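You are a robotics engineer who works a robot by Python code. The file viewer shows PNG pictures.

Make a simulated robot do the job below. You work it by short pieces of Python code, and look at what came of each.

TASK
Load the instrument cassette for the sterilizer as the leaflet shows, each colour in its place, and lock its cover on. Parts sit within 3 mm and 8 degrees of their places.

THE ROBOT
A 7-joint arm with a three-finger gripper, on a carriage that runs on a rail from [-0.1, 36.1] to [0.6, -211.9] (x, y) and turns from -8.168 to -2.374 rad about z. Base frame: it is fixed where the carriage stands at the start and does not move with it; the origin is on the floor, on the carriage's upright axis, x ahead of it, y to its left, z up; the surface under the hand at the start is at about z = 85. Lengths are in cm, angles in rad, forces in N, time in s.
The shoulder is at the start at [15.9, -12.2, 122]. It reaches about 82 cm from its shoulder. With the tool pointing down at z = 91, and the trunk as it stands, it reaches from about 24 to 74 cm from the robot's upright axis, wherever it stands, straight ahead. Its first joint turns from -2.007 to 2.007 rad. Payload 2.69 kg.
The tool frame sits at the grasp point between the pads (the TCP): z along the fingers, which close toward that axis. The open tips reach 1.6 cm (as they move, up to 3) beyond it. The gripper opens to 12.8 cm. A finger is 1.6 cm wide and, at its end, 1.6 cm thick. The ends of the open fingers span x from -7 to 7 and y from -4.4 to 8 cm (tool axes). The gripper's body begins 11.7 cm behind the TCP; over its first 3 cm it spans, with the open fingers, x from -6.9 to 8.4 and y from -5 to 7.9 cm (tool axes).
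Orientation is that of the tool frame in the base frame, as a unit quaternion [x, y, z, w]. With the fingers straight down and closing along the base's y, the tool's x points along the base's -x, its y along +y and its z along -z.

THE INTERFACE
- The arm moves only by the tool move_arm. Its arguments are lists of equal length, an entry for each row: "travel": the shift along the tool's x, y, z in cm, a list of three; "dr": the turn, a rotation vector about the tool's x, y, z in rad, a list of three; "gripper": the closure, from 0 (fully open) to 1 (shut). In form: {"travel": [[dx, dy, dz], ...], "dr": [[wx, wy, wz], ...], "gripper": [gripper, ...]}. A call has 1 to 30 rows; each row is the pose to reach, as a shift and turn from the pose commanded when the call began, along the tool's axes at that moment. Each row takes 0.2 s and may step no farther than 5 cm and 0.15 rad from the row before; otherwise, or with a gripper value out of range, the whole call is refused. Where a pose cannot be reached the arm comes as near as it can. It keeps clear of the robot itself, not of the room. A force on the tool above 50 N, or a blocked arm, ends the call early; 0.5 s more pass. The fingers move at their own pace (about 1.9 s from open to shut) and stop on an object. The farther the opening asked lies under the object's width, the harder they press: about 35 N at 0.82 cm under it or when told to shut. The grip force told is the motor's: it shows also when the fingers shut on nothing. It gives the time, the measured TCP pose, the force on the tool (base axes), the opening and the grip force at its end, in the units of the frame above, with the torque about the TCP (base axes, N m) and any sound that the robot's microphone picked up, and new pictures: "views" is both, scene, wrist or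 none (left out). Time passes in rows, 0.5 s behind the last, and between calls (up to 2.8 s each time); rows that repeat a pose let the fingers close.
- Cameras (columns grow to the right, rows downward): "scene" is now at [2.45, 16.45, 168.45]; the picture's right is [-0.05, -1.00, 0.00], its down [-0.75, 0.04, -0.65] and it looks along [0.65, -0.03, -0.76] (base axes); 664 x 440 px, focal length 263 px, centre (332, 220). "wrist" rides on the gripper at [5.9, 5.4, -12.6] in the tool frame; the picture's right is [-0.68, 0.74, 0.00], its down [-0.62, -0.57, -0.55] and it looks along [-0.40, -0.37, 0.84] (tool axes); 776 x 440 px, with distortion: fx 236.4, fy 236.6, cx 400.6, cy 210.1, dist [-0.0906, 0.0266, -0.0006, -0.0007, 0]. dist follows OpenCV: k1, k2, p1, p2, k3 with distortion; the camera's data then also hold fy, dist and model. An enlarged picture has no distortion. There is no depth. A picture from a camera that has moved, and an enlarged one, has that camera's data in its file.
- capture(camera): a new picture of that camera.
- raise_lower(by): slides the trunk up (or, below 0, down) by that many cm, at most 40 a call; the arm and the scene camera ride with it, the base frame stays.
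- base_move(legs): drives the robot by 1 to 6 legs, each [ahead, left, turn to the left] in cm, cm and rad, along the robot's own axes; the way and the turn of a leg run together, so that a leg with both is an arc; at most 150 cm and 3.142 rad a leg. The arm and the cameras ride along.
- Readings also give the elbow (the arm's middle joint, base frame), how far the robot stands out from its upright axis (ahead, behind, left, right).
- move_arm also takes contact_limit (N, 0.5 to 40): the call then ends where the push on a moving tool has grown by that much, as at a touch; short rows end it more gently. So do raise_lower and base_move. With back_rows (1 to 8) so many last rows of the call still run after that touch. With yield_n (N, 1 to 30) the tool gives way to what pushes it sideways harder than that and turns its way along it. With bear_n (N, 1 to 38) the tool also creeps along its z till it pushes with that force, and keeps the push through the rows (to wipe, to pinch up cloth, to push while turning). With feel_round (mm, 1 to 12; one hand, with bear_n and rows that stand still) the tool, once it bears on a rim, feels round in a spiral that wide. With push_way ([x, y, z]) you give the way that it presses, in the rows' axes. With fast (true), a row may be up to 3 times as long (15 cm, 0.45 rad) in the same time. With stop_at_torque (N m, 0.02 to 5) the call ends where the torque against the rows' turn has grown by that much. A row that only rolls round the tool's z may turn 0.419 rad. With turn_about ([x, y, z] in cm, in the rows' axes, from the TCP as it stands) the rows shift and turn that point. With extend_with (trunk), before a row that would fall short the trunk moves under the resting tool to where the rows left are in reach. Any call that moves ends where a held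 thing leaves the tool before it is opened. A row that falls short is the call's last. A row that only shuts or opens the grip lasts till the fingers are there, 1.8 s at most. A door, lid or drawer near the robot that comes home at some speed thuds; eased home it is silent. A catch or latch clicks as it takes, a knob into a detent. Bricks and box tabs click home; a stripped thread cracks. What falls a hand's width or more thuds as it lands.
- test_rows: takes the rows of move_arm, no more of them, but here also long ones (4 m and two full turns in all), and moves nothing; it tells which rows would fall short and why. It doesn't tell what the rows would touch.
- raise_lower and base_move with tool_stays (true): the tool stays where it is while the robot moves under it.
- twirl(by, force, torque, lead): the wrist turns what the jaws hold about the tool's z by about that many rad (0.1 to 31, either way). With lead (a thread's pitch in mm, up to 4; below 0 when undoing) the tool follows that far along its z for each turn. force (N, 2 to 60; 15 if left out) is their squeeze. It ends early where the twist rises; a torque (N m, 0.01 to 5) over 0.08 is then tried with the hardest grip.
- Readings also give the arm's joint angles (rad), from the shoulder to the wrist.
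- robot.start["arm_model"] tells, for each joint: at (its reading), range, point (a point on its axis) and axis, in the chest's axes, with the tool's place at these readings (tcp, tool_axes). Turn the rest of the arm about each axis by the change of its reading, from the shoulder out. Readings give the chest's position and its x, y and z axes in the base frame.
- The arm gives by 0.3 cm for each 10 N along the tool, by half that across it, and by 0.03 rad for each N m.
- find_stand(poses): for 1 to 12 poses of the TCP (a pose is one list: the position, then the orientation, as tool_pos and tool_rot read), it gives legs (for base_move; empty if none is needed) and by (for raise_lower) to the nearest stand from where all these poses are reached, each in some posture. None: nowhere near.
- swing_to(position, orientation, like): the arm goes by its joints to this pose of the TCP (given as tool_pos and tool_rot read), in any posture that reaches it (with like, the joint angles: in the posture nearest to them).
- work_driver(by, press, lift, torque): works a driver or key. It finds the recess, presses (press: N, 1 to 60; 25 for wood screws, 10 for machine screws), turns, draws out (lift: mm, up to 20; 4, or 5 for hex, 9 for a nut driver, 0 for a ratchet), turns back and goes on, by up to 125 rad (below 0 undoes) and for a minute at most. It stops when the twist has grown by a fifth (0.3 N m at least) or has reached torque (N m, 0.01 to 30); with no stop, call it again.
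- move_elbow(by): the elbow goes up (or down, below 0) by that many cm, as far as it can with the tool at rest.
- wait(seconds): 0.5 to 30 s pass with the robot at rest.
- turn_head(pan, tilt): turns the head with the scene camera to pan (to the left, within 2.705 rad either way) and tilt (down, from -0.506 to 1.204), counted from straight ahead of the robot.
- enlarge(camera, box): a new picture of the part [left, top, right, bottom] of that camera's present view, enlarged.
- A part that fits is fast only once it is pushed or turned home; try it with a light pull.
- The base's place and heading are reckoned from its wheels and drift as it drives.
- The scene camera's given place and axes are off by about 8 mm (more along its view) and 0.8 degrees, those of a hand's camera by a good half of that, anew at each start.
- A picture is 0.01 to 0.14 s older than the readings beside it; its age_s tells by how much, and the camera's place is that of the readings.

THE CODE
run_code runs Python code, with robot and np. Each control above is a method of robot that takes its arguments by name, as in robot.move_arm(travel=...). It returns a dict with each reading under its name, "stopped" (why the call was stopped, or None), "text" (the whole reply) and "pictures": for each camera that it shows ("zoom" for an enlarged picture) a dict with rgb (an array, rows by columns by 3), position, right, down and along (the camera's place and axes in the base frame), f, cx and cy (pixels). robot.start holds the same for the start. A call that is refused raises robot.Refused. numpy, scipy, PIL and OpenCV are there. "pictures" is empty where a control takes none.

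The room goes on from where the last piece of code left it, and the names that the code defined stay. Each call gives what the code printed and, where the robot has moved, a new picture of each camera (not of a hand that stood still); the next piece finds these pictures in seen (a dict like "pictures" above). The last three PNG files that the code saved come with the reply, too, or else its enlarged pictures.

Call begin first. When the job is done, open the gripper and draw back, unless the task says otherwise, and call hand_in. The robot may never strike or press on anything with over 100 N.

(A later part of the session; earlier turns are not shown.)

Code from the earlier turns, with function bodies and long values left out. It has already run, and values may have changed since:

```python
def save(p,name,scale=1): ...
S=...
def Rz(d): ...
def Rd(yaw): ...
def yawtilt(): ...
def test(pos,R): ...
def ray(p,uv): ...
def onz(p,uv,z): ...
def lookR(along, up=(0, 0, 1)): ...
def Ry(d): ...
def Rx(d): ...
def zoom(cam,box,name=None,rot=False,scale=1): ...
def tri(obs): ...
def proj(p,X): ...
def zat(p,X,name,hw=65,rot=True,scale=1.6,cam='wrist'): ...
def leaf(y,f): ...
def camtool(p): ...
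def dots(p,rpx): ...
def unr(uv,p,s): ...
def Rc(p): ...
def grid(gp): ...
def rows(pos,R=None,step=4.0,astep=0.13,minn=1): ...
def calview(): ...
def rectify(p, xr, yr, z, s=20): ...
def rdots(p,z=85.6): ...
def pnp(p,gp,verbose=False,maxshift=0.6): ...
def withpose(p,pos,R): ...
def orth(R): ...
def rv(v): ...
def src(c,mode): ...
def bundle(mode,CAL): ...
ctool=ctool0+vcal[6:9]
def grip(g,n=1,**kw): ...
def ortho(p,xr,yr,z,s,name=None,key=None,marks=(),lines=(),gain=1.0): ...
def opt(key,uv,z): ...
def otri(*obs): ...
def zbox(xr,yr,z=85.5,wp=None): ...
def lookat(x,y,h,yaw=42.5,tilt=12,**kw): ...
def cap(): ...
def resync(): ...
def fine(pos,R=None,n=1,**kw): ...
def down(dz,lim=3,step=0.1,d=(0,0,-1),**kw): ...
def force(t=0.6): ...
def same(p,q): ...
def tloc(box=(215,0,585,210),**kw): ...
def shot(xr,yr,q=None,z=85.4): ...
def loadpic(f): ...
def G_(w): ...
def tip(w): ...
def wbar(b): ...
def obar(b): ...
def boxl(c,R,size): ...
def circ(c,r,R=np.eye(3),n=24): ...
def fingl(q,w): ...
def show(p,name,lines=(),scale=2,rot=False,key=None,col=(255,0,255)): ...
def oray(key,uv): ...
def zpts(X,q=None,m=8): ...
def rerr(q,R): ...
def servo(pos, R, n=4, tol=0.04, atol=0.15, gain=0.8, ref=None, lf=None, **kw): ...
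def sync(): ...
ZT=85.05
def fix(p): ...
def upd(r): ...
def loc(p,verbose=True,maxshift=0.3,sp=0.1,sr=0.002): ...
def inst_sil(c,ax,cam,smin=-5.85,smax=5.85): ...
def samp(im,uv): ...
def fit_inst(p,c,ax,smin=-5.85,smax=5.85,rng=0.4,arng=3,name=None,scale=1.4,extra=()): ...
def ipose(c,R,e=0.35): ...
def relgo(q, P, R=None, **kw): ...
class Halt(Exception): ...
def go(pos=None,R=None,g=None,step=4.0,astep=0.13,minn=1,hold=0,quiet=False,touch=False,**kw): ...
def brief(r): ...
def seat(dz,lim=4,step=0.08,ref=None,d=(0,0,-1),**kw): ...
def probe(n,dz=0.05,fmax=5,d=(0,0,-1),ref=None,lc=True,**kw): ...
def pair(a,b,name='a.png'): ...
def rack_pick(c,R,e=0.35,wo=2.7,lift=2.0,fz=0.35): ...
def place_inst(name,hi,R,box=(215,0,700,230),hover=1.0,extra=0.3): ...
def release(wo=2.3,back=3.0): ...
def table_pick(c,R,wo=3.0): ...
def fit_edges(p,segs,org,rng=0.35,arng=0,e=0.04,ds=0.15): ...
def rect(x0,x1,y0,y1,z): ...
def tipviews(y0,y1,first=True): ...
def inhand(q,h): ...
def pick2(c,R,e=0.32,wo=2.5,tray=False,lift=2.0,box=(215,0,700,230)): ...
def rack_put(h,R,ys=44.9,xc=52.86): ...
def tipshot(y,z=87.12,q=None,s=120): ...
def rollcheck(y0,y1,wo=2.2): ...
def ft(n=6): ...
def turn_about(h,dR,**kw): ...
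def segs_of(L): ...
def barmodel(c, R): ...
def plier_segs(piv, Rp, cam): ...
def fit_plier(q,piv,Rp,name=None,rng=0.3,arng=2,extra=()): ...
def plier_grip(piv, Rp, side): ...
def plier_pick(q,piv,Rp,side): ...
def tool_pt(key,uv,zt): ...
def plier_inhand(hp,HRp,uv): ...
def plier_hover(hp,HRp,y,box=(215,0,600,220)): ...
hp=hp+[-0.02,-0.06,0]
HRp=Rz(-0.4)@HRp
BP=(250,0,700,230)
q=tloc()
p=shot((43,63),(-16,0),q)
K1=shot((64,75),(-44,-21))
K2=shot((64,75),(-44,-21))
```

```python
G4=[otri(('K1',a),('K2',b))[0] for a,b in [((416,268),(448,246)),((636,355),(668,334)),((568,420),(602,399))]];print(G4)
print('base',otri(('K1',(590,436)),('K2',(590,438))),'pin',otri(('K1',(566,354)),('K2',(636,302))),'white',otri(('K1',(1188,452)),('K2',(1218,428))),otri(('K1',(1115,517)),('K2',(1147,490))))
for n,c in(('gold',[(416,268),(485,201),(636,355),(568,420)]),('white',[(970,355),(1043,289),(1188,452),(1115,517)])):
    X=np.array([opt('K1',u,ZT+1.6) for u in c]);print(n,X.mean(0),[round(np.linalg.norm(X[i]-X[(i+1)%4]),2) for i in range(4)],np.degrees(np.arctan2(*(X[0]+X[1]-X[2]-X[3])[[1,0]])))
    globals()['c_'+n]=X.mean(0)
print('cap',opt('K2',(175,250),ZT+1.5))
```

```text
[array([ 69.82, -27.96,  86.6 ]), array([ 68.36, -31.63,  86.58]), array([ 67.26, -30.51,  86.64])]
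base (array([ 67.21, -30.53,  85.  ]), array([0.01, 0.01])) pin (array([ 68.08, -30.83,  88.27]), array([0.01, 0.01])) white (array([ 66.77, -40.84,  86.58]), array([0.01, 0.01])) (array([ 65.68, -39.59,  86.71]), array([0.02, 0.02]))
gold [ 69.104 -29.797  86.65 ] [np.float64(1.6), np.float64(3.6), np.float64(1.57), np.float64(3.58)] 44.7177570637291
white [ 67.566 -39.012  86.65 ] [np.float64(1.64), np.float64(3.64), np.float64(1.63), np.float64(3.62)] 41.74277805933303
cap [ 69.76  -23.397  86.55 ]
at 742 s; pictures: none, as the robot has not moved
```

```python
def block_segs(ct,Rb,cam):
    # ct: top centre; Rb columns: long, across, up. Top outline and the visible lower edges
    P=lambda a,b,z=0:np.array(ct)+Rb@[a*1.8,b*0.8,z];C=[(1,1),(1,-1),(-1,-1),(-1,1)]
    out=[(P(*C[i]),P(*C[(i+1)%4])) for i in range(4)];d=Rb.T@(cam-np.array(ct))
    for i in range(4):
        a,b=C[i],C[(i+1)%4];n=(np.array(a)+b)/2
        if n@d[:2]>(1.8 if n[0] else 0.8): out+=[(P(*a,-1.6),P(*b,-1.6)),(P(*a),P(*a,-1.6)),(P(*b),P(*b,-1.6))]
    return out
def fit_block(q,ct,Rb,name=None,rng=0.3,arng=2,extra=()):
    ct=np.array(ct,float);p=zpts([ct+Rb@[a,b,z] for a in(-3,3) for b in(-2,2) for z in(0,-1.6)],q,m=8)
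    v,L=fit_edges(p,block_segs(ct,Rb,p['position']),ct,rng=rng,arng=arng,ds=0.08)
    if name: show(p,name,L+list(extra),scale=1.3,key='h')
    return ct+[v[0],v[1],0],Rz(v[2])@Rb
def block_pick(ct,hd):
    Rb=Rz(hd);R=Rd(hd-180);D=0.68
    Pf=lambda ct,R:np.array(ct)+1.5*R[:,1]+[0,0,tip(4.4)-D]
    r=go(Pf(ct,R)+[0,0,7],R,g=G_(5.4),quiet=True)
    r=go(Pf(ct,R)+[0,0,1.6],R,step=1.5,hold=1,quiet=True)
    q=cap();ct,Rb=fit_block(q,ct,Rb,'c.png',rng=0.4,extra=fingl(q,5.4));R=Rd(np.degrees(np.arctan2(Rb[1,0],Rb[0,0]))-180)
    r=relgo(q,Pf(ct,R),R,step=0.3,contact_limit=3,quiet=True)
    r=grip(G_(4.0),3);brief(r);q0=cap();ct,Rb=fit_block(q0,ct,Rb,rng=0.3,arng=2)
    h=q0['tR'].T@(ct-q0['tp']);H=q0['tR'].T@Rb;print(h,H[:,0])
    r=go(S['cp']+[0,0,1.5],step=0.3,contact_limit=6)
    q=cap();ct,Rb=fit_block(q,q['tp']+q['tR']@h,q['tR']@H,'a.png',rng=0.15,arng=1)
    h=q['tR'].T@(ct-q['tp']);H=q['tR'].T@Rb;print(h,H[:,0],force());return h,H
r=go([66,-29,97],Rd(-50),g=G_(5.4),quiet=True)
hk,HK=block_pick(c_gold,44.7)
```

```text
edge fit [-0.23 -0.04  1.27] score 1.78 n 265
t 751.9 pos [ 69.77 -31.13  88.91] cmd [ 69.98 -30.8   89.08] yaw/tilt [-133.8    0. ] F [0.36, -0.22, 0.11] T [0.01, -0.02, 0.0] w 4.26 ff 10.1 j7 1.997
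edge fit [-0.11 -0.15 -1.17] score 1.52 n 268
[-0.1   -1.594  2.425] [1.    0.024 0.002]
t 753.4 pos [ 69.88 -30.96  90.42] cmd [ 69.98 -30.8   90.58] yaw/tilt [-133.8    0. ] F [0.0, 0.8, 0.4] T [-0.02, 0.0, 0.0] w 4.26 ff 10.3 j7 1.99
edge fit [ 0.02 -0.02  0.67] score 1.51 n 270
[-0.099 -1.565  2.425] [1.    0.012 0.002] [ 0.29  0.06 -0.21]
at 754 s; pictures: scene, wrist, c.png, a.png
```

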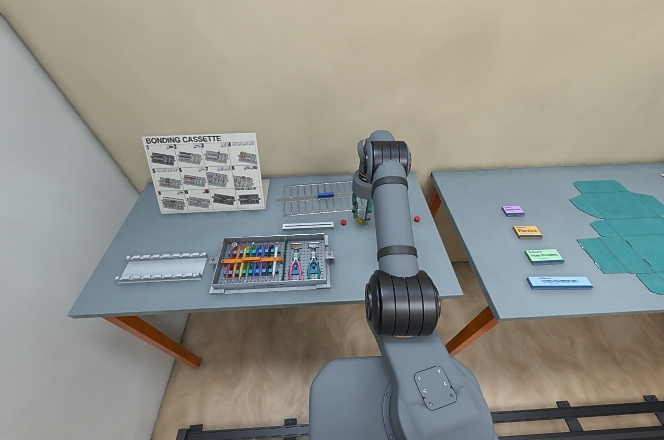

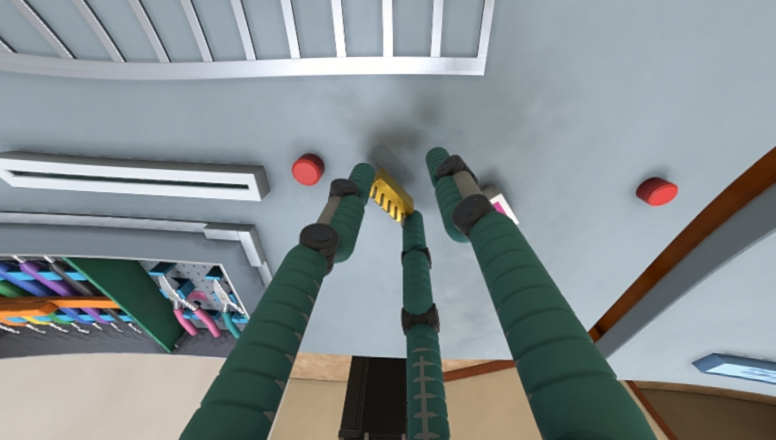

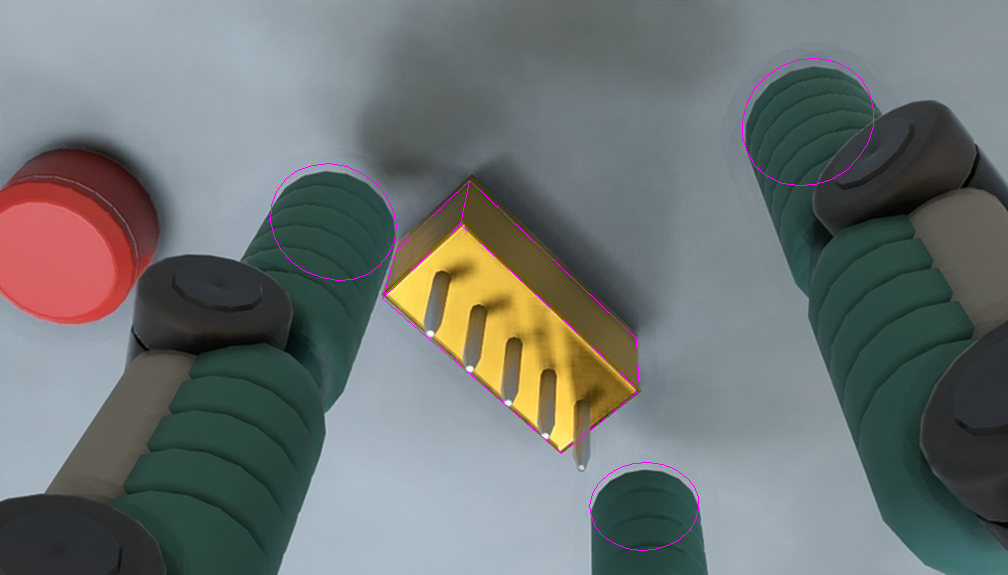

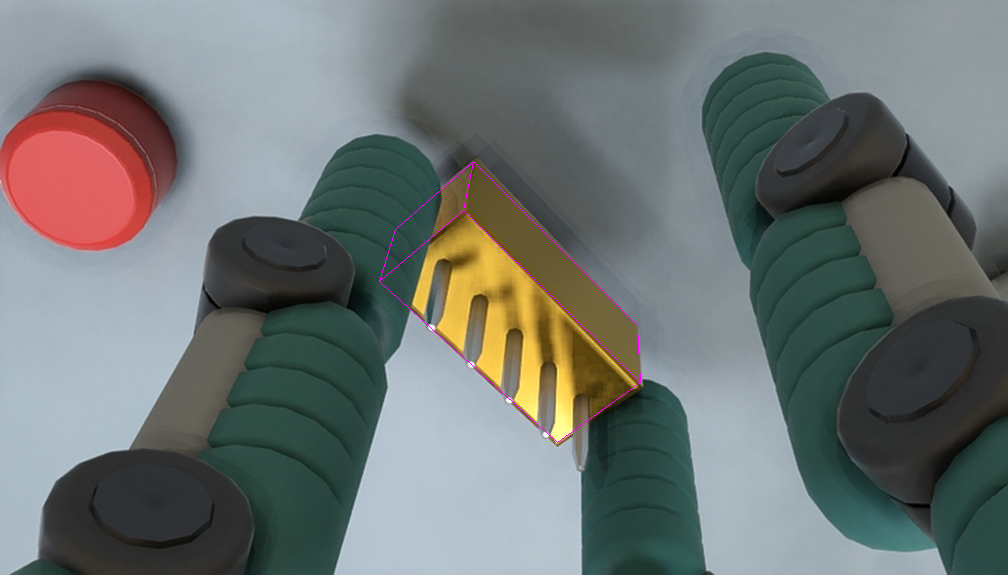

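```python
def along_ray(h,k,val):
    d=h-ctool;return ctool+d*(val-ctool[k])/d[k]
def block_hover(h,H,y):
    R=Rz(90)@H.T;R=Rd(np.degrees(np.arctan2(-R[0,1],R[1,1])));cs=np.array([59.41,y,87.0]);P=cs-R@h;print(h,P,np.degrees(np.arctan2(-R[0,1],R[1,1])))
    r=go(S['cp']+[0,0,6.5],quiet=True,step=2)
    r=go(P+[0,0,7],R,step=3,quiet=True)
    r=go(P+[0,0,4.3],R,step=1.2,hold=1,quiet=True)
    BK=(200,100,640,400)
    q=servo(P+[0,0,4.3],R,ref=h,n=2,tol=0.07,atol=0.4,box=BK)
    r=go(S['cp']-[0,0,3.3],step=0.2,contact_limit=2.5,quiet=True)
    q=servo(P+[0,0,1.0],R,ref=h,n=6,tol=0.035,atol=0.4,box=BK)
    ct,Rb=fit_block(q,q['tp']+q['tR']@h,q['tR']@H,'a.png',rng=0.06,arng=0,extra=[list(s) for s in rect(58.35,60.46,y-2.05,y+2.05,86.06)]);return q
hk=along_ray(hk,0,-0.03)
q=block_hover(hk,HK,-5.47)
```

```text
[-0.03  -1.486  2.251] [60.896 -5.422 89.251] -89.28681048175063
  servo 0 err [-0.249 -0.138 -0.045] rot [ 0.07 -0.29  0.27] nd 46
  servo 1 err [-0.084 -0.028 -0.005] rot [ 0.06  0.11 -0.19] nd 45
  servo 2 err [0.089 0.044 0.074] rot [ 0.11  0.18 -0.25] nd 47
  servo 0 err [ 0.055  0.07  -0.006] rot [ 0.17  0.2  -0.29] nd 44
  servo 1 err [0.026 0.041 0.008] rot [ 0.17 -0.32  0.24] nd 43
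  servo 2 err [ 0.033 -0.061  0.029] rot [-0.3   0.17  0.2 ] nd 47
  servo 3 err [ 0.013  0.067 -0.006] rot [ 0.1   0.21 -0.22] nd 43
  servo 4 err [-0.059  0.03  -0.037] rot [ 0.17 -0.3   0.22] nd 44
  servo 5 err [ 0.024 -0.067  0.038] rot [ 0.17 -0.03 -0.11] nd 44
  servo 6 err [ 0.054 -0.064 -0.038] rot [-0.26  0.2   0.14] nd 48
edge fit [0.03 0.03 0.  ] score 1.7 n 266
at 766 s; pictures: scene, wrist, a.png
```

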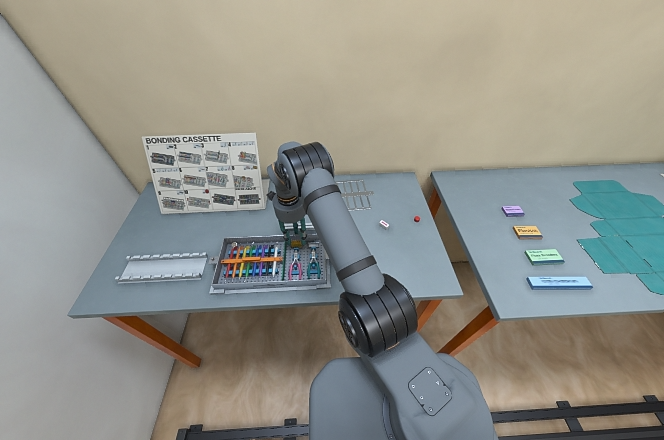

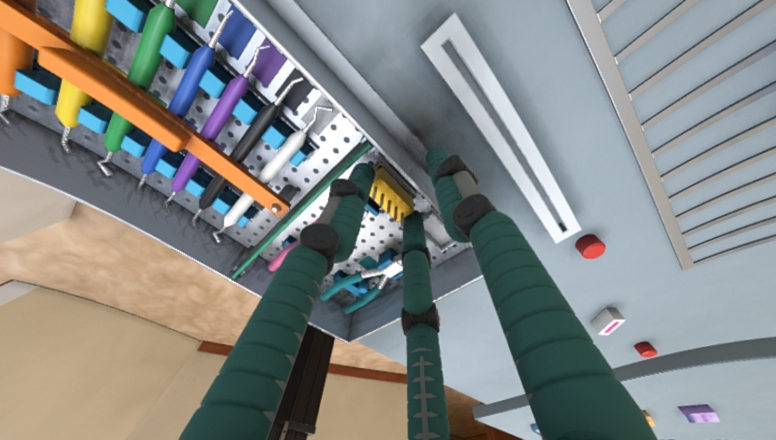

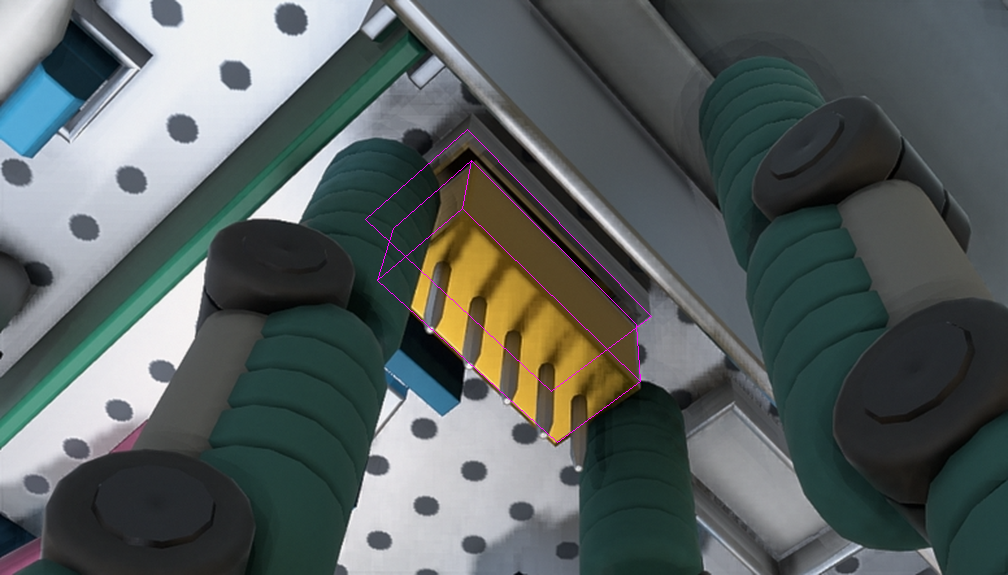

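```python
import inspect
BK=(200,100,640,400)
r=go(S['cp']+[-0.03,0.04,0],quiet=True,hold=1)
q=seat(1.3,3,ref=hk,box=BK)
ct,Rb=fit_block(q,q['tp']+q['tR']@hk,q['tR']@HK,'a.png',rng=0.06,arng=0,extra=[list(s) for s in rect(58.35,60.46,-5.47-2.05,-5.47+2.05,86.06)]);print(ct)
```

```text
t 770.6 pos [61.01 -5.51 89.26] cmd [61.07 -5.3  88.96] yaw/tilt [-89.3   0.3] F [0.2, -0.3, 0.0] T [-0.03, -0.01, 0.03] w 4.26 ff 10.2 j7 1.756
   > stopped in row 16: the force on the tool changed by as much as was asked; the commanded pose now lies on the row's line, as far along as the tool got
ref at [59.411 -5.472 87.079] F [-0.38  0.15  0.23] T [-0.02, 0.08, 0.05] nd 44
edge fit [ 0.01 -0.01  0.  ] score 1.54 n 275
[59.424 -5.487 87.079]
at 771 s; pictures: scene, wrist, a.png
```

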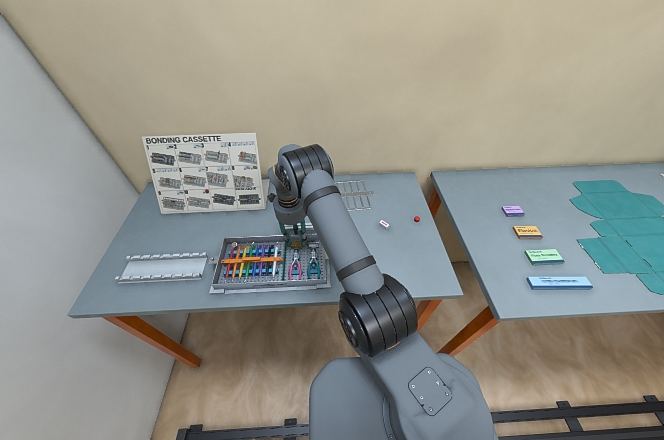

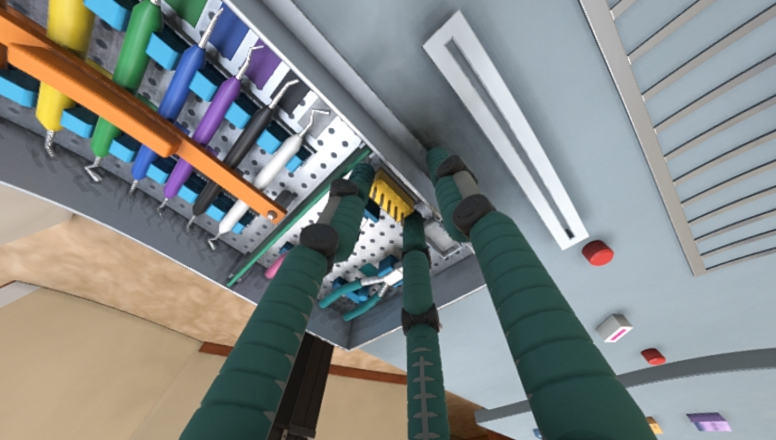

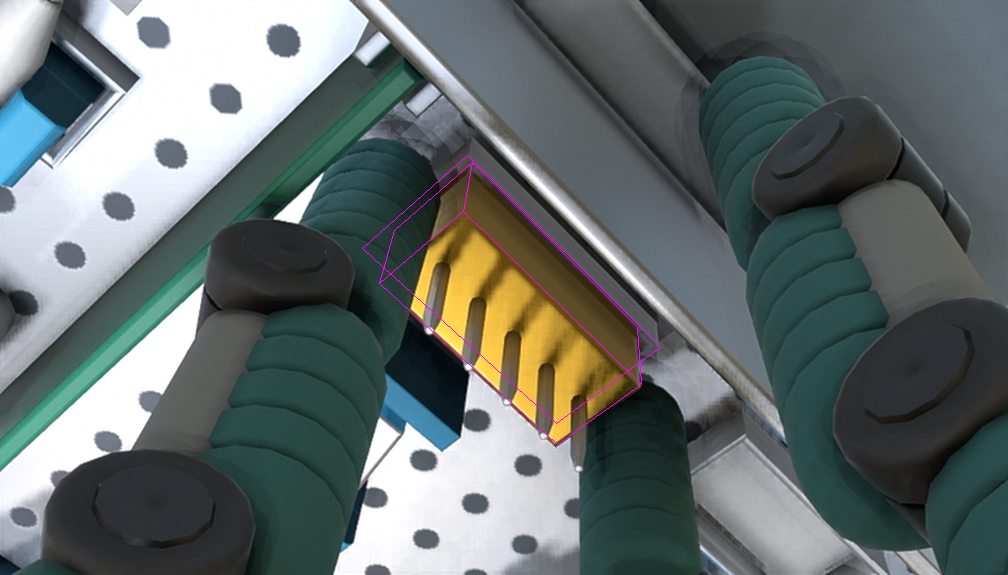

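```python
q=probe(5,0.05,5,ref=hk,box=BK)
ct,Rb=fit_block(q,q['tp']+q['tR']@hk,q['tR']@HK,'a.png',rng=0.06,arng=0,extra=[list(s) for s in rect(58.35,60.46,-5.47-2.05,-5.47+2.05,86.06)]);print(ct)
```

```text
cmd [61.06 -5.33 89.22] at [59.41 -5.47 87.06] F [-1.09  0.06  1.91] T [0.01, 0.04, 0.02]
cmd [61.06 -5.33 89.17] at [59.41 -5.47 87.07] F [-0.38  0.46  2.39] T [0.06, 0.03, 0.0]
cmd [61.06 -5.33 89.12] at [59.41 -5.47 87.06] F [ 0.24 -0.08  4.85] T [0.07, 0.05, -0.01]
cmd [61.06 -5.33 89.07] at [59.42 -5.47 87.07] F [-0.64 -0.18  4.84] T [0.04, 0.08, 0.03]
cmd [61.06 -5.33 89.02] at [59.41 -5.47 87.07] F [-0.29 -0.03  6.59] T [0.02, 0.06, 0.02]
edge fit [ 0.01 -0.02  0.  ] score 1.51 n 274
[59.425 -5.488 87.067]
at 776 s; pictures: scene, wrist, a.png
```

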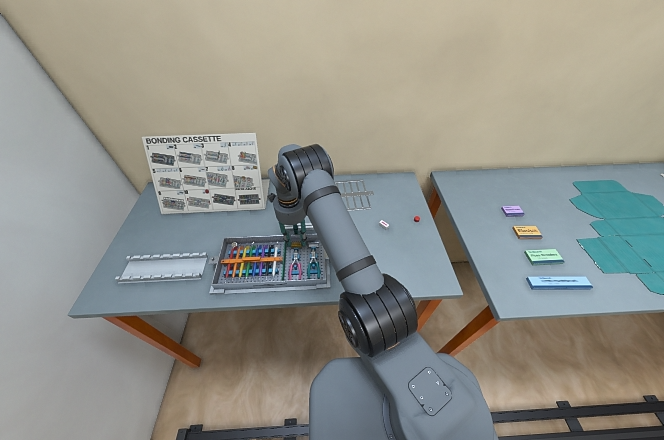

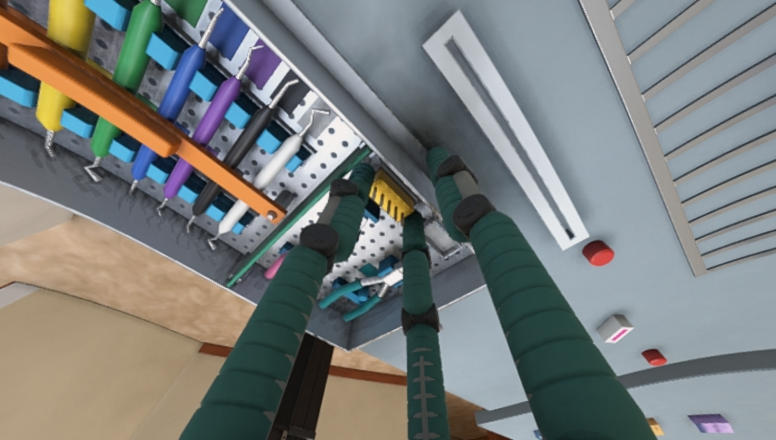

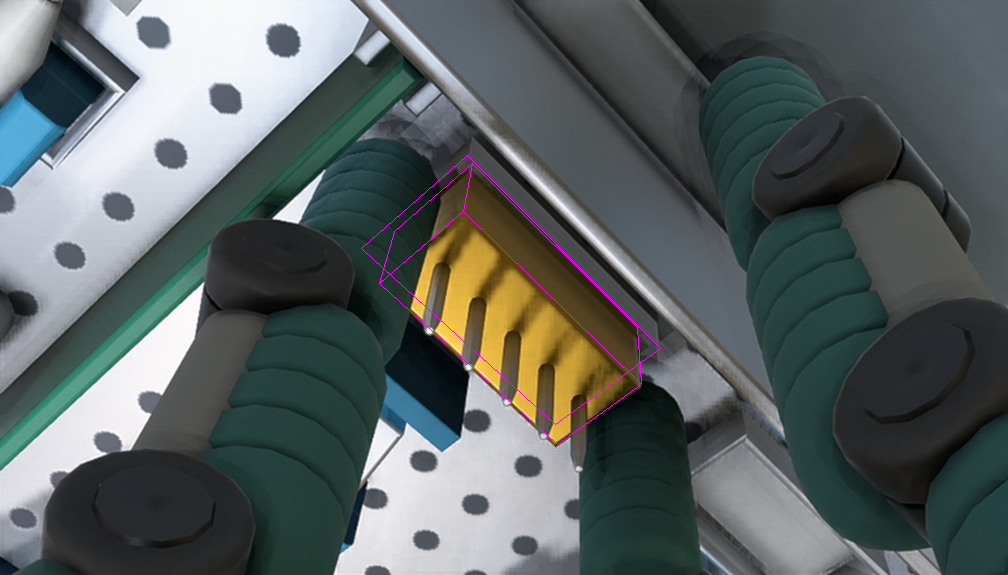

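```python
p=zpts([ct+Rb@[a,b,z] for a in(-3,3) for b in(-2,2) for z in(0,-1.6)],q,m=8)
print(p['position'])
p2=same(fix(zoom('wrist',(355,150,445,235))),q)
show(p2,'a.png',scale=1.6)
L=[list(s) for s in rect(58.35,60.46,-5.47-2.05,-5.47+2.05,86.06)]+[[ct+Rb@[a,-1.0,z] for a in (-2,2)] for z in (0,-0.95,-1.6)]+[[ct+Rb@[a,1.0,z] for a in (-2,2)] for z in (0,-0.95,-1.6)]
show(p2,'b.png',L,scale=1.6)
```

```text
[ 65.91    0.36  101.433]
at 776 s; pictures: a.png, b.png
```

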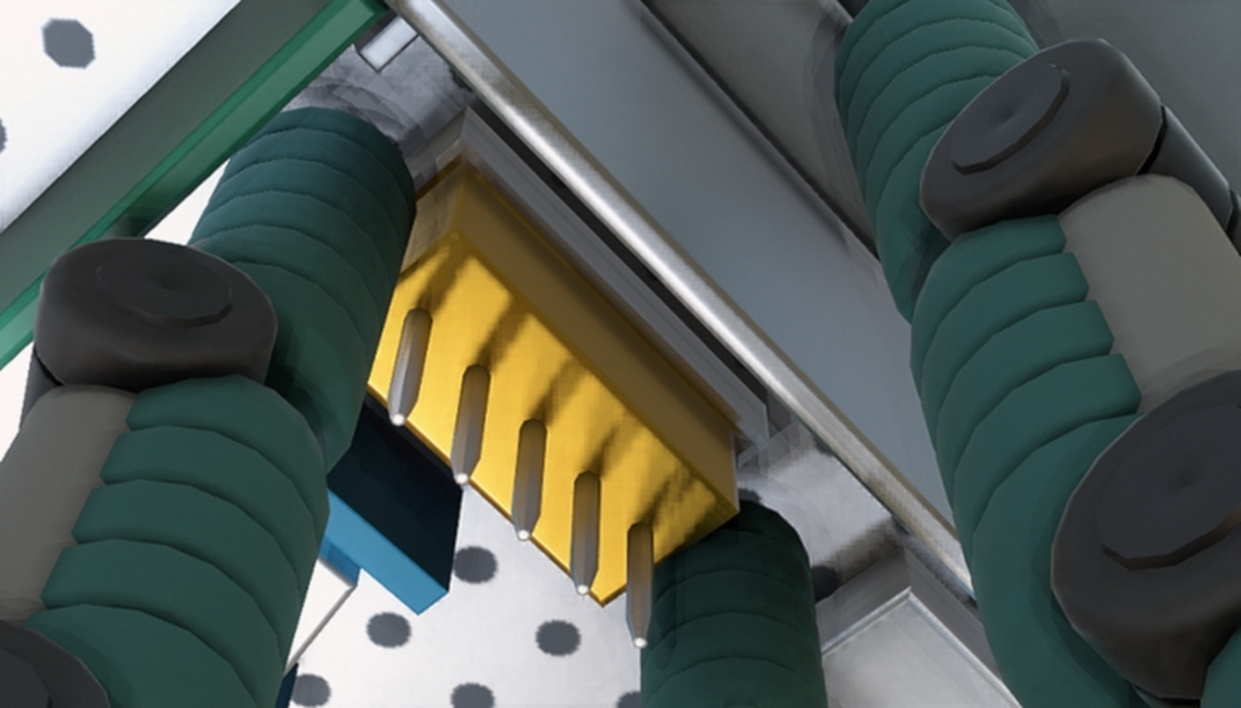

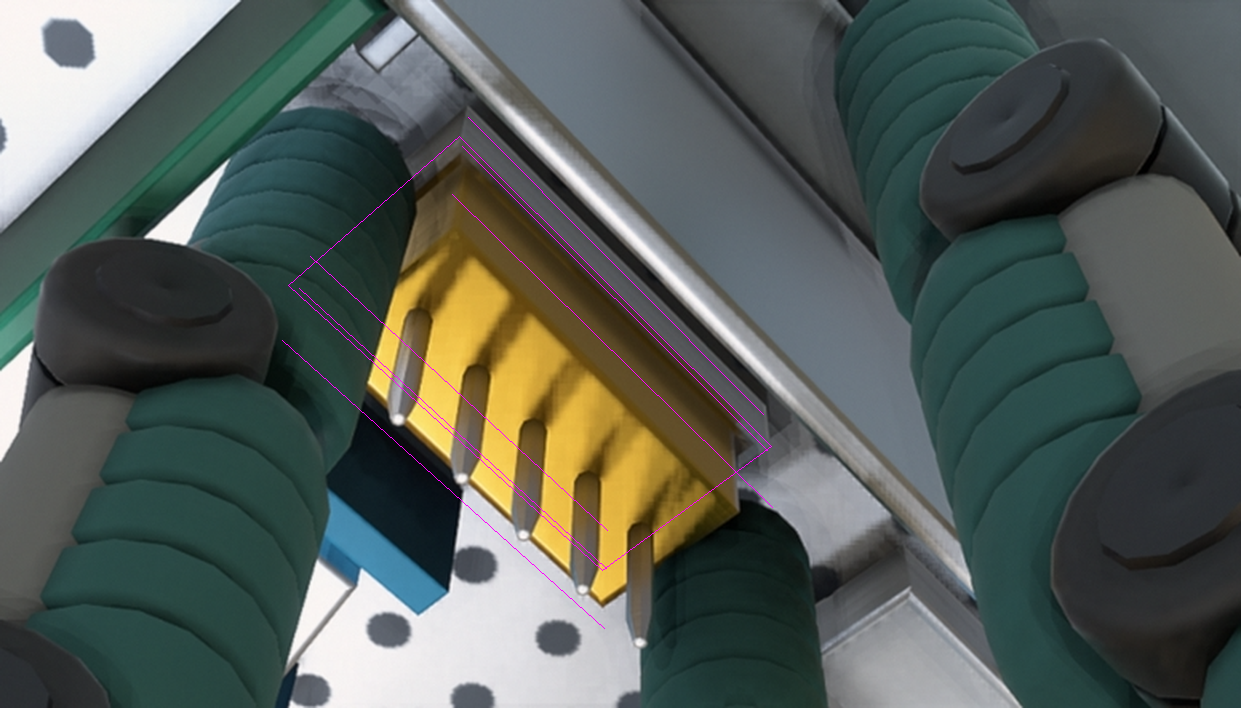

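```python
r=go(S['cp']+[0,0,0.2],quiet=True,hold=2);print(r['mean force'])
r=grip(G_(4.6),3);brief(r)
r=go(S['cp']+[0,0,2.0],step=0.2,contact_limit=3)
r=go(S['cp']+[0,0,4.5],step=0.5,contact_limit=4)
q=tloc(box=BK,verbose=False);ct,Rb=fit_block(q,[59.41,-5.47,87.0],Rz(90),'a.png',rng=0.15,arng=2);print(ct,np.degrees(np.arctan2(Rb[1,0],Rb[0,0])))
```

```text
[-0.25, -0.08, 2.48]
t 777.2 pos [60.8  -5.6  89.26] cmd [61.06 -5.33 89.22] yaw/tilt [-89.4   0.2] F [0.09, 0.2, 0.7] T [-0.04, -0.03, 0.0] w 4.57 ff 0.1 j7 1.756
t 779.6 pos [60.97 -5.36 91.01] cmd [61.06 -5.33 91.22] yaw/tilt [-89.4   0.2] F [0.3, 0.0, 1.0] T [0.02, -0.02, 0.0] w 4.57 ff 0.0 j7 1.744
t 781.7 pos [60.94 -5.55 95.63] cmd [61.06 -5.33 95.72] yaw/tilt [-89.2   0.1] F [-0.2, -0.8, 0.0] T [-0.02, -0.04, 0.04] w 4.57 ff 0.1 j7 1.71
edge fit [-0.01 -0.01  0.02] score 1.6 n 266
[59.395 -5.485 87.   ] 90.02054976998375
at 782 s; pictures: scene, wrist, a.png
```

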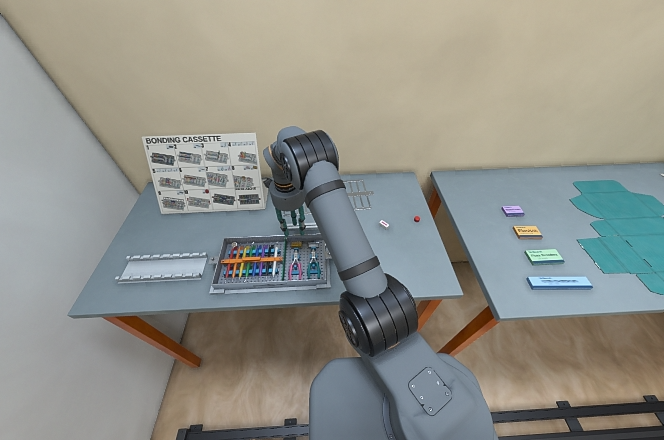

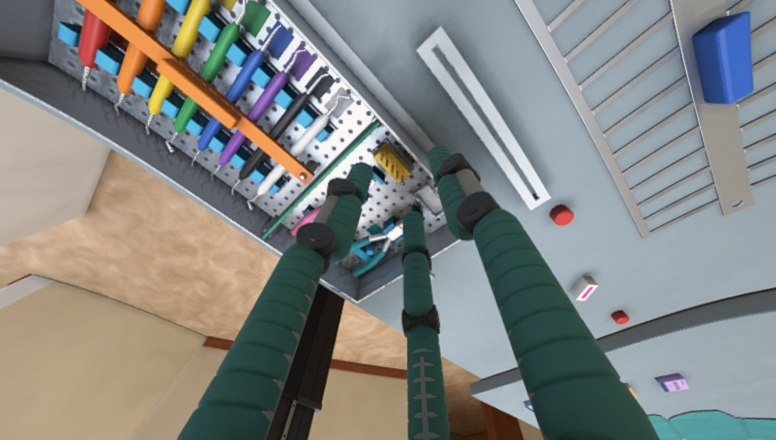

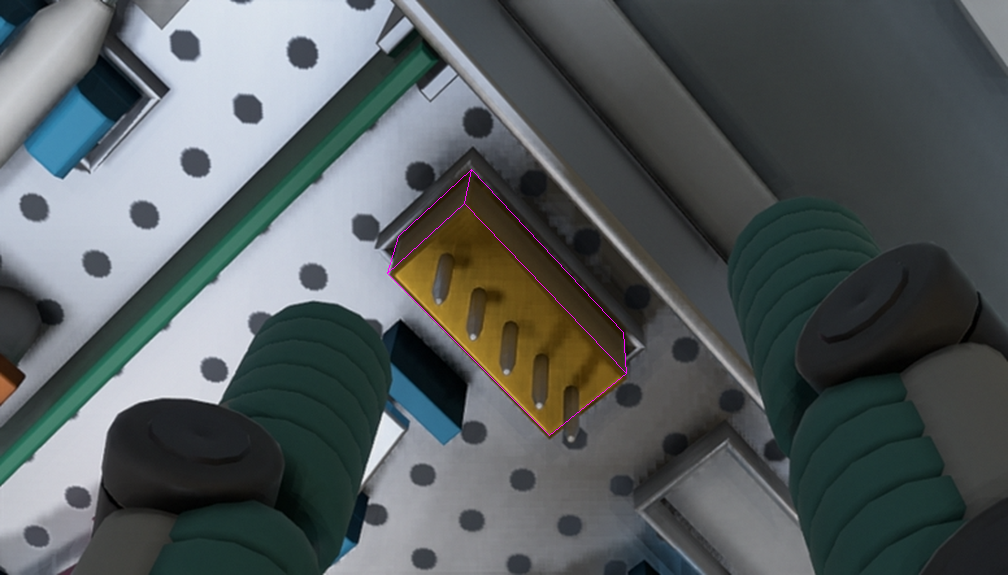

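```python
print(c_white)
r=go(S['cp']+[0,0,3],quiet=True)
r=go([66,-25,98.5],quiet=True)
hk,HK=block_pick(c_white,41.74)
```

```text
[ 67.566 -39.012  86.65 ]
edge fit [-0.18  0.05 -0.08] score 1.56 n 271
t 789.9 pos [ 68.24 -40.16  88.85] cmd [ 68.34 -39.9   88.88] yaw/tilt [-138.2    0.3] F [-0.12, 0.23, 0.04] T [0.03, -0.03, -0.01] w 4.29 ff 10.3 j7 1.929
edge fit [-0.05 -0.05  0.01] score 1.59 n 265
[-0.13  -1.381  2.306] [ 1.     0.002 -0.005]
t 791.6 pos [ 68.22 -40.05  90.4 ] cmd [ 68.34 -39.9   90.38] yaw/tilt [-138.2    0.3] F [0.6, 0.4, -0.7] T [-0.03, -0.01, -0.02] w 4.24 ff 10.6 j7 1.92
edge fit [ 0.   -0.02  0.3 ] score 1.27 n 266
[-0.141 -1.366  2.306] [ 1.    -0.003 -0.005] [-0.05  0.22  0.  ]
at 792 s; pictures: scene, wrist, c.png, a.png
```

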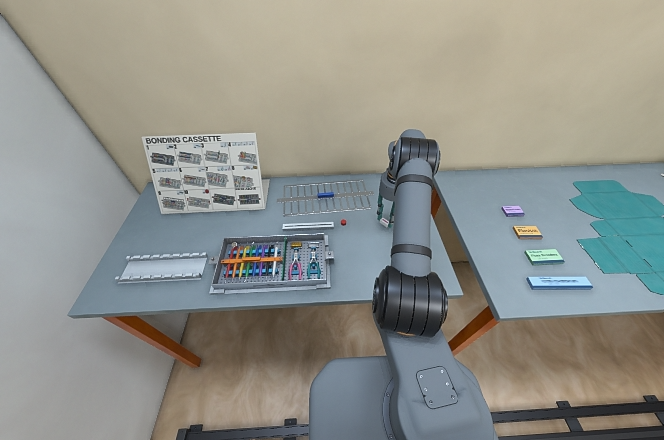

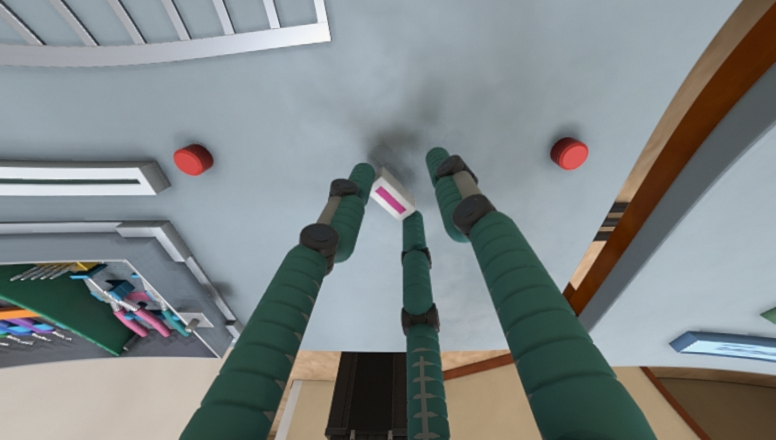

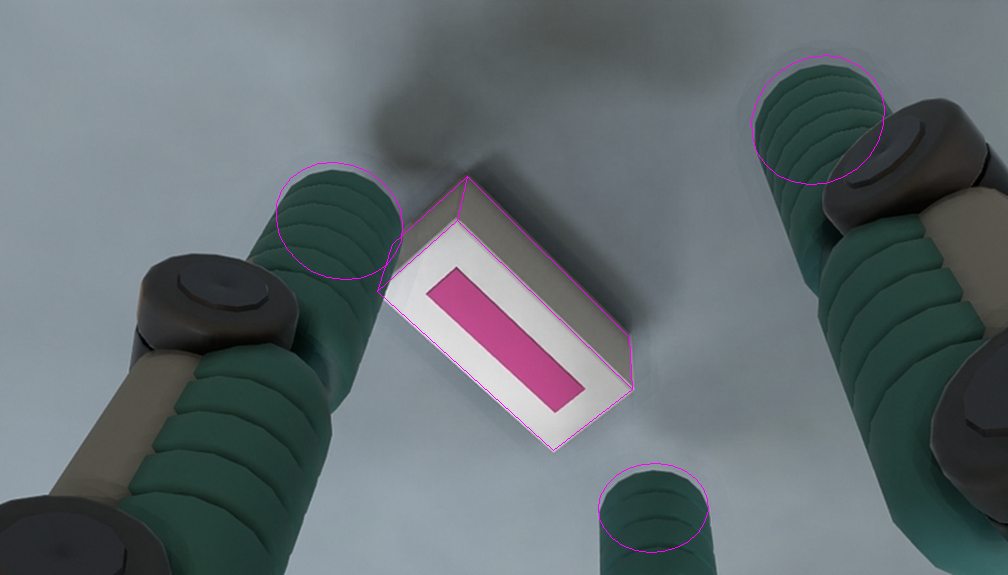

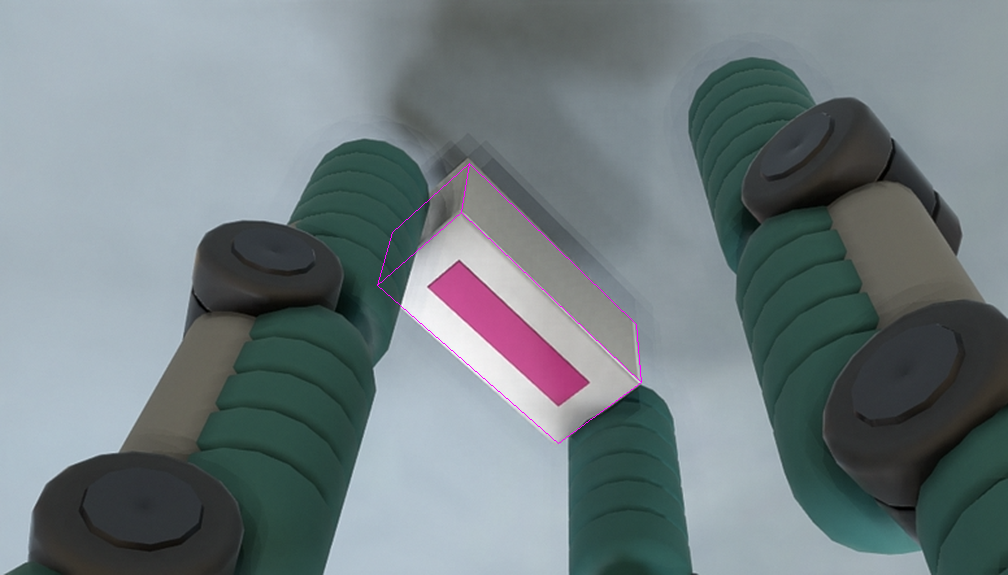

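```python
hk=along_ray(hk,0,-0.06);print(hk)
q=block_hover(hk,HK,-11.61)
```

```text
[-0.06  -1.277  2.105]
[-0.06  -1.277  2.105] [ 60.687 -11.554  89.105] -90.19091531902531
  servo 0 err [-0.148 -0.032  0.127] rot [ 0.11 -0.    0.33] nd 54
  servo 1 err [-0.044 -0.01  -0.02 ] rot [ 0.16 -0.02 -0.08] nd 53
  servo 0 err [-0.028  0.076 -0.043] rot [ 0.15 -0.06 -0.19] nd 47
  servo 1 err [-0.056  0.001 -0.017] rot [-0.33 -0.03 -0.24] nd 49
  servo 2 err [ 0.053 -0.049 -0.014] rot [ 0.02 -0.12  0.23] nd 46
  servo 3 err [ 0.066 -0.083 -0.029] rot [ 0.15 -0.07  0.29] nd 50
  servo 4 err [-0.022  0.041 -0.03 ] rot [ 0.18 -0.1  -0.18] nd 47
  servo 5 err [-0.019 -0.005  0.002] rot [-0.26 -0.07 -0.25] nd 45
edge fit [-0.02  0.02  0.  ] score 1.89 n 272
at 804 s; pictures: scene, wrist, a.png
```

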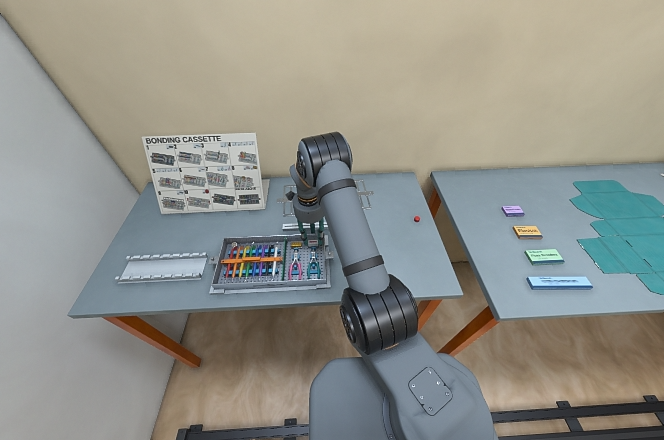

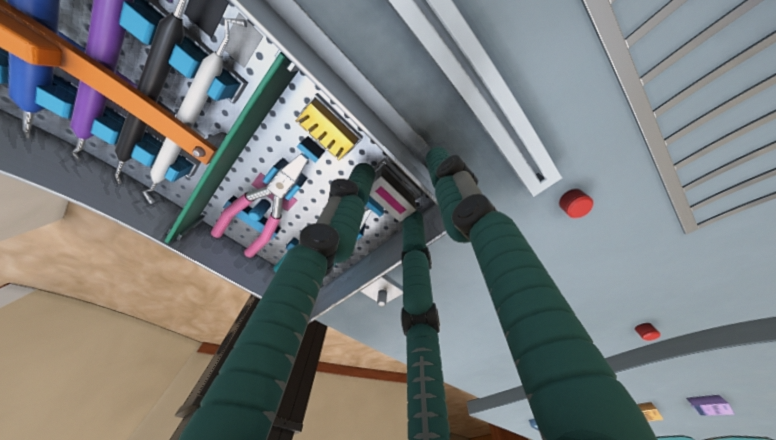

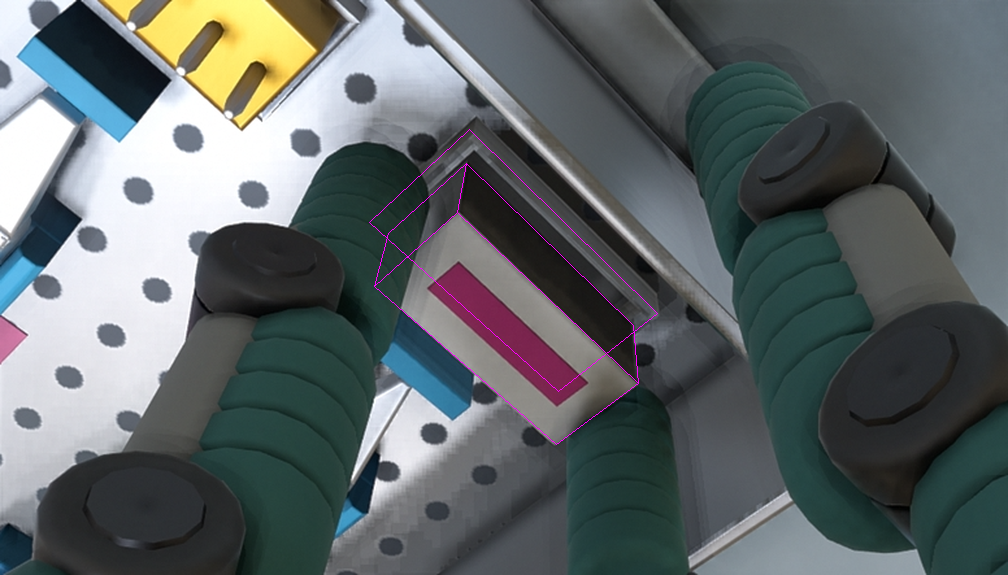

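```python
q=seat(1.3,3,ref=hk,box=BK)
q=probe(3,0.05,3.5,ref=hk,box=BK)
ct,Rb=fit_block(q,q['tp']+q['tR']@hk,q['tR']@HK,'a.png',rng=0.06,arng=0,extra=[list(s) for s in rect(58.35,60.46,-11.61-2.05,-11.61+2.05,86.06)]);print(ct)
```

```text
t 806.0 pos [ 60.6  -11.65  89.76] cmd [ 60.81 -11.51  88.8 ] yaw/tilt [-90.5   0.6] F [0.7, 0.2, 0.0] T [-0.03, -0.01, -0.01] w 4.26 ff 9.7 j7 1.698
   > stopped in row 8: the force on the tool changed by as much as was asked; the commanded pose now lies on the row's line, as far along as the tool got
ref at [ 59.424 -11.664  87.671] F [ 0.36 -0.01  0.35] T [0.0, 0.0, 0.01] nd 47
cmd [ 60.85 -11.65  89.7 ] at [ 59.43 -11.66  87.69] F [ 0.49 -0.37  0.12] T [-0.04, -0.03, 0.05]
cmd [ 60.85 -11.65  89.65] at [ 59.44 -11.66  87.67] F [0.49 0.14 2.15] T [-0.06, 0.0, 0.03]
cmd [ 60.85 -11.65  89.6 ] at [ 59.45 -11.67  87.59] F [ 1.1  -0.1   1.45] T [-0.01, -0.01, 0.03]
edge fit [-0.02  0.02  0.  ] score 1.98 n 269
[ 59.431 -11.644  87.588]
at 809 s; pictures: scene, wrist, a.png
```

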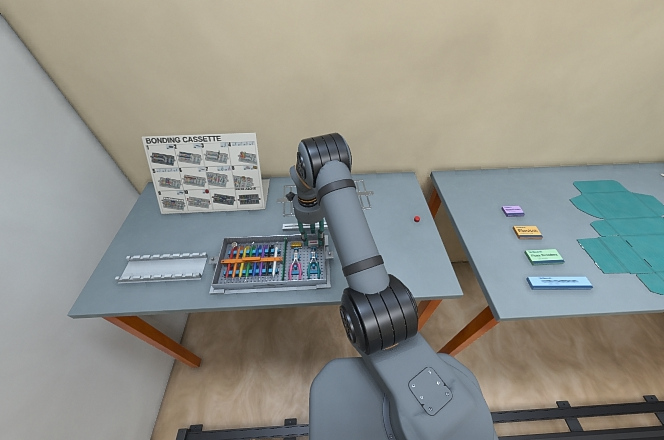

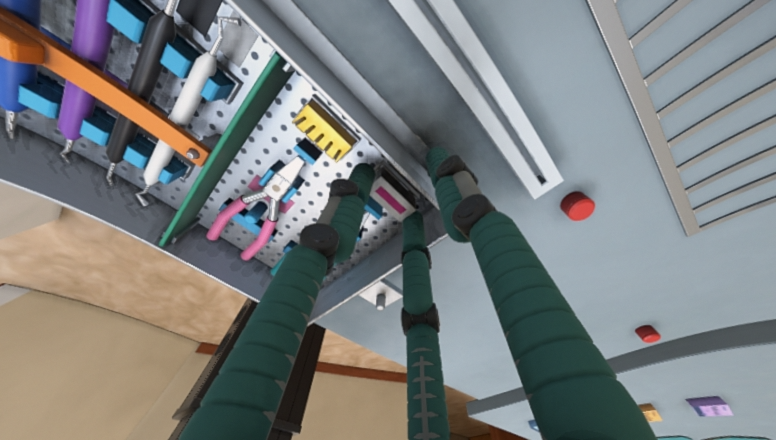

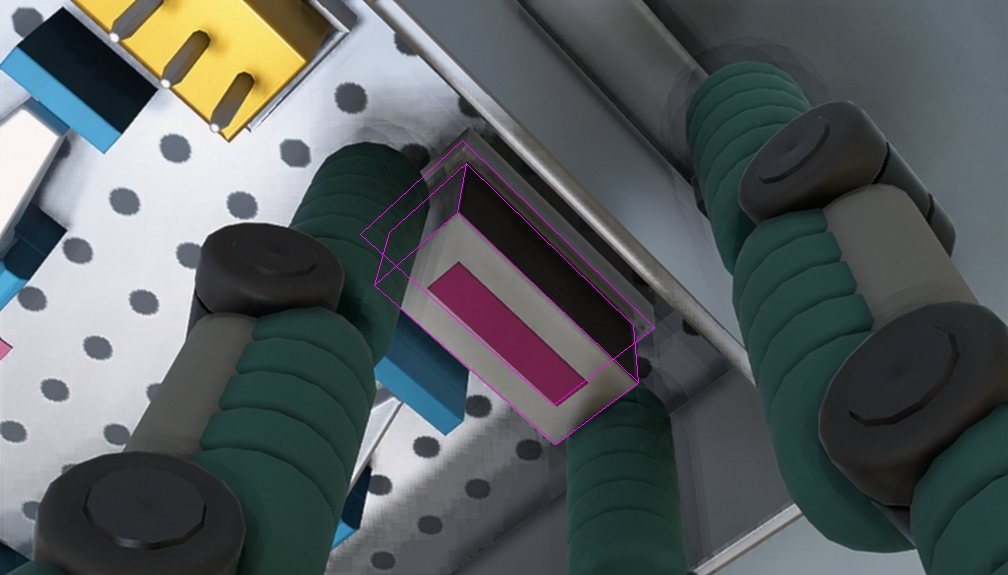

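```python
r=go(S['cp']+[0.03,0.03,0],quiet=True,hold=2);print(r['mean force'])
q=seat(0.75,3,ref=hk,box=BK)
q=probe(4,0.05,4,ref=hk,box=BK)
ct,Rb=fit_block(q,q['tp']+q['tR']@hk,q['tR']@HK,'a.png',rng=0.06,arng=0,extra=[list(s) for s in rect(58.35,60.46,-11.61-2.05,-11.61+2.05,86.06)]);print(ct)
```

```text
[0.51, 0.17, -0.76]
t 812.2 pos [ 60.77 -11.57  89.14] cmd [ 60.88 -11.62  88.85] yaw/tilt [-90.3   0.6] F [0.0, -2.3, 0.8] T [-0.07, -0.01, 0.04] w 4.26 ff 10.0 j7 1.703
   > stopped in row 8: the force on the tool changed by as much as was asked; the commanded pose now lies on the row's line, as far along as the tool got
ref at [ 59.44  -11.661  87.155] F [ 0.37 -2.7   0.89] T [-0.08, 0.0, 0.08] nd 47
cmd [ 60.97 -11.54  89.34] at [ 59.45 -11.66  87.16] F [ 0.2  -2.8   2.57] T [-0.06, 0.02, 0.05]
cmd [ 60.97 -11.54  89.29] at [ 59.45 -11.65  87.16] F [ 0.16 -2.64  2.23] T [-0.06, 0.05, 0.06]
cmd [ 60.97 -11.54  89.24] at [ 59.45 -11.66  87.16] F [-0.16 -2.71  4.67] T [-0.04, 0.05, 0.06]
edge fit [-0.02  0.02  0.  ] score 1.8 n 274
[ 59.431 -11.64   87.158]
at 815 s; pictures: scene, wrist, a.png
```

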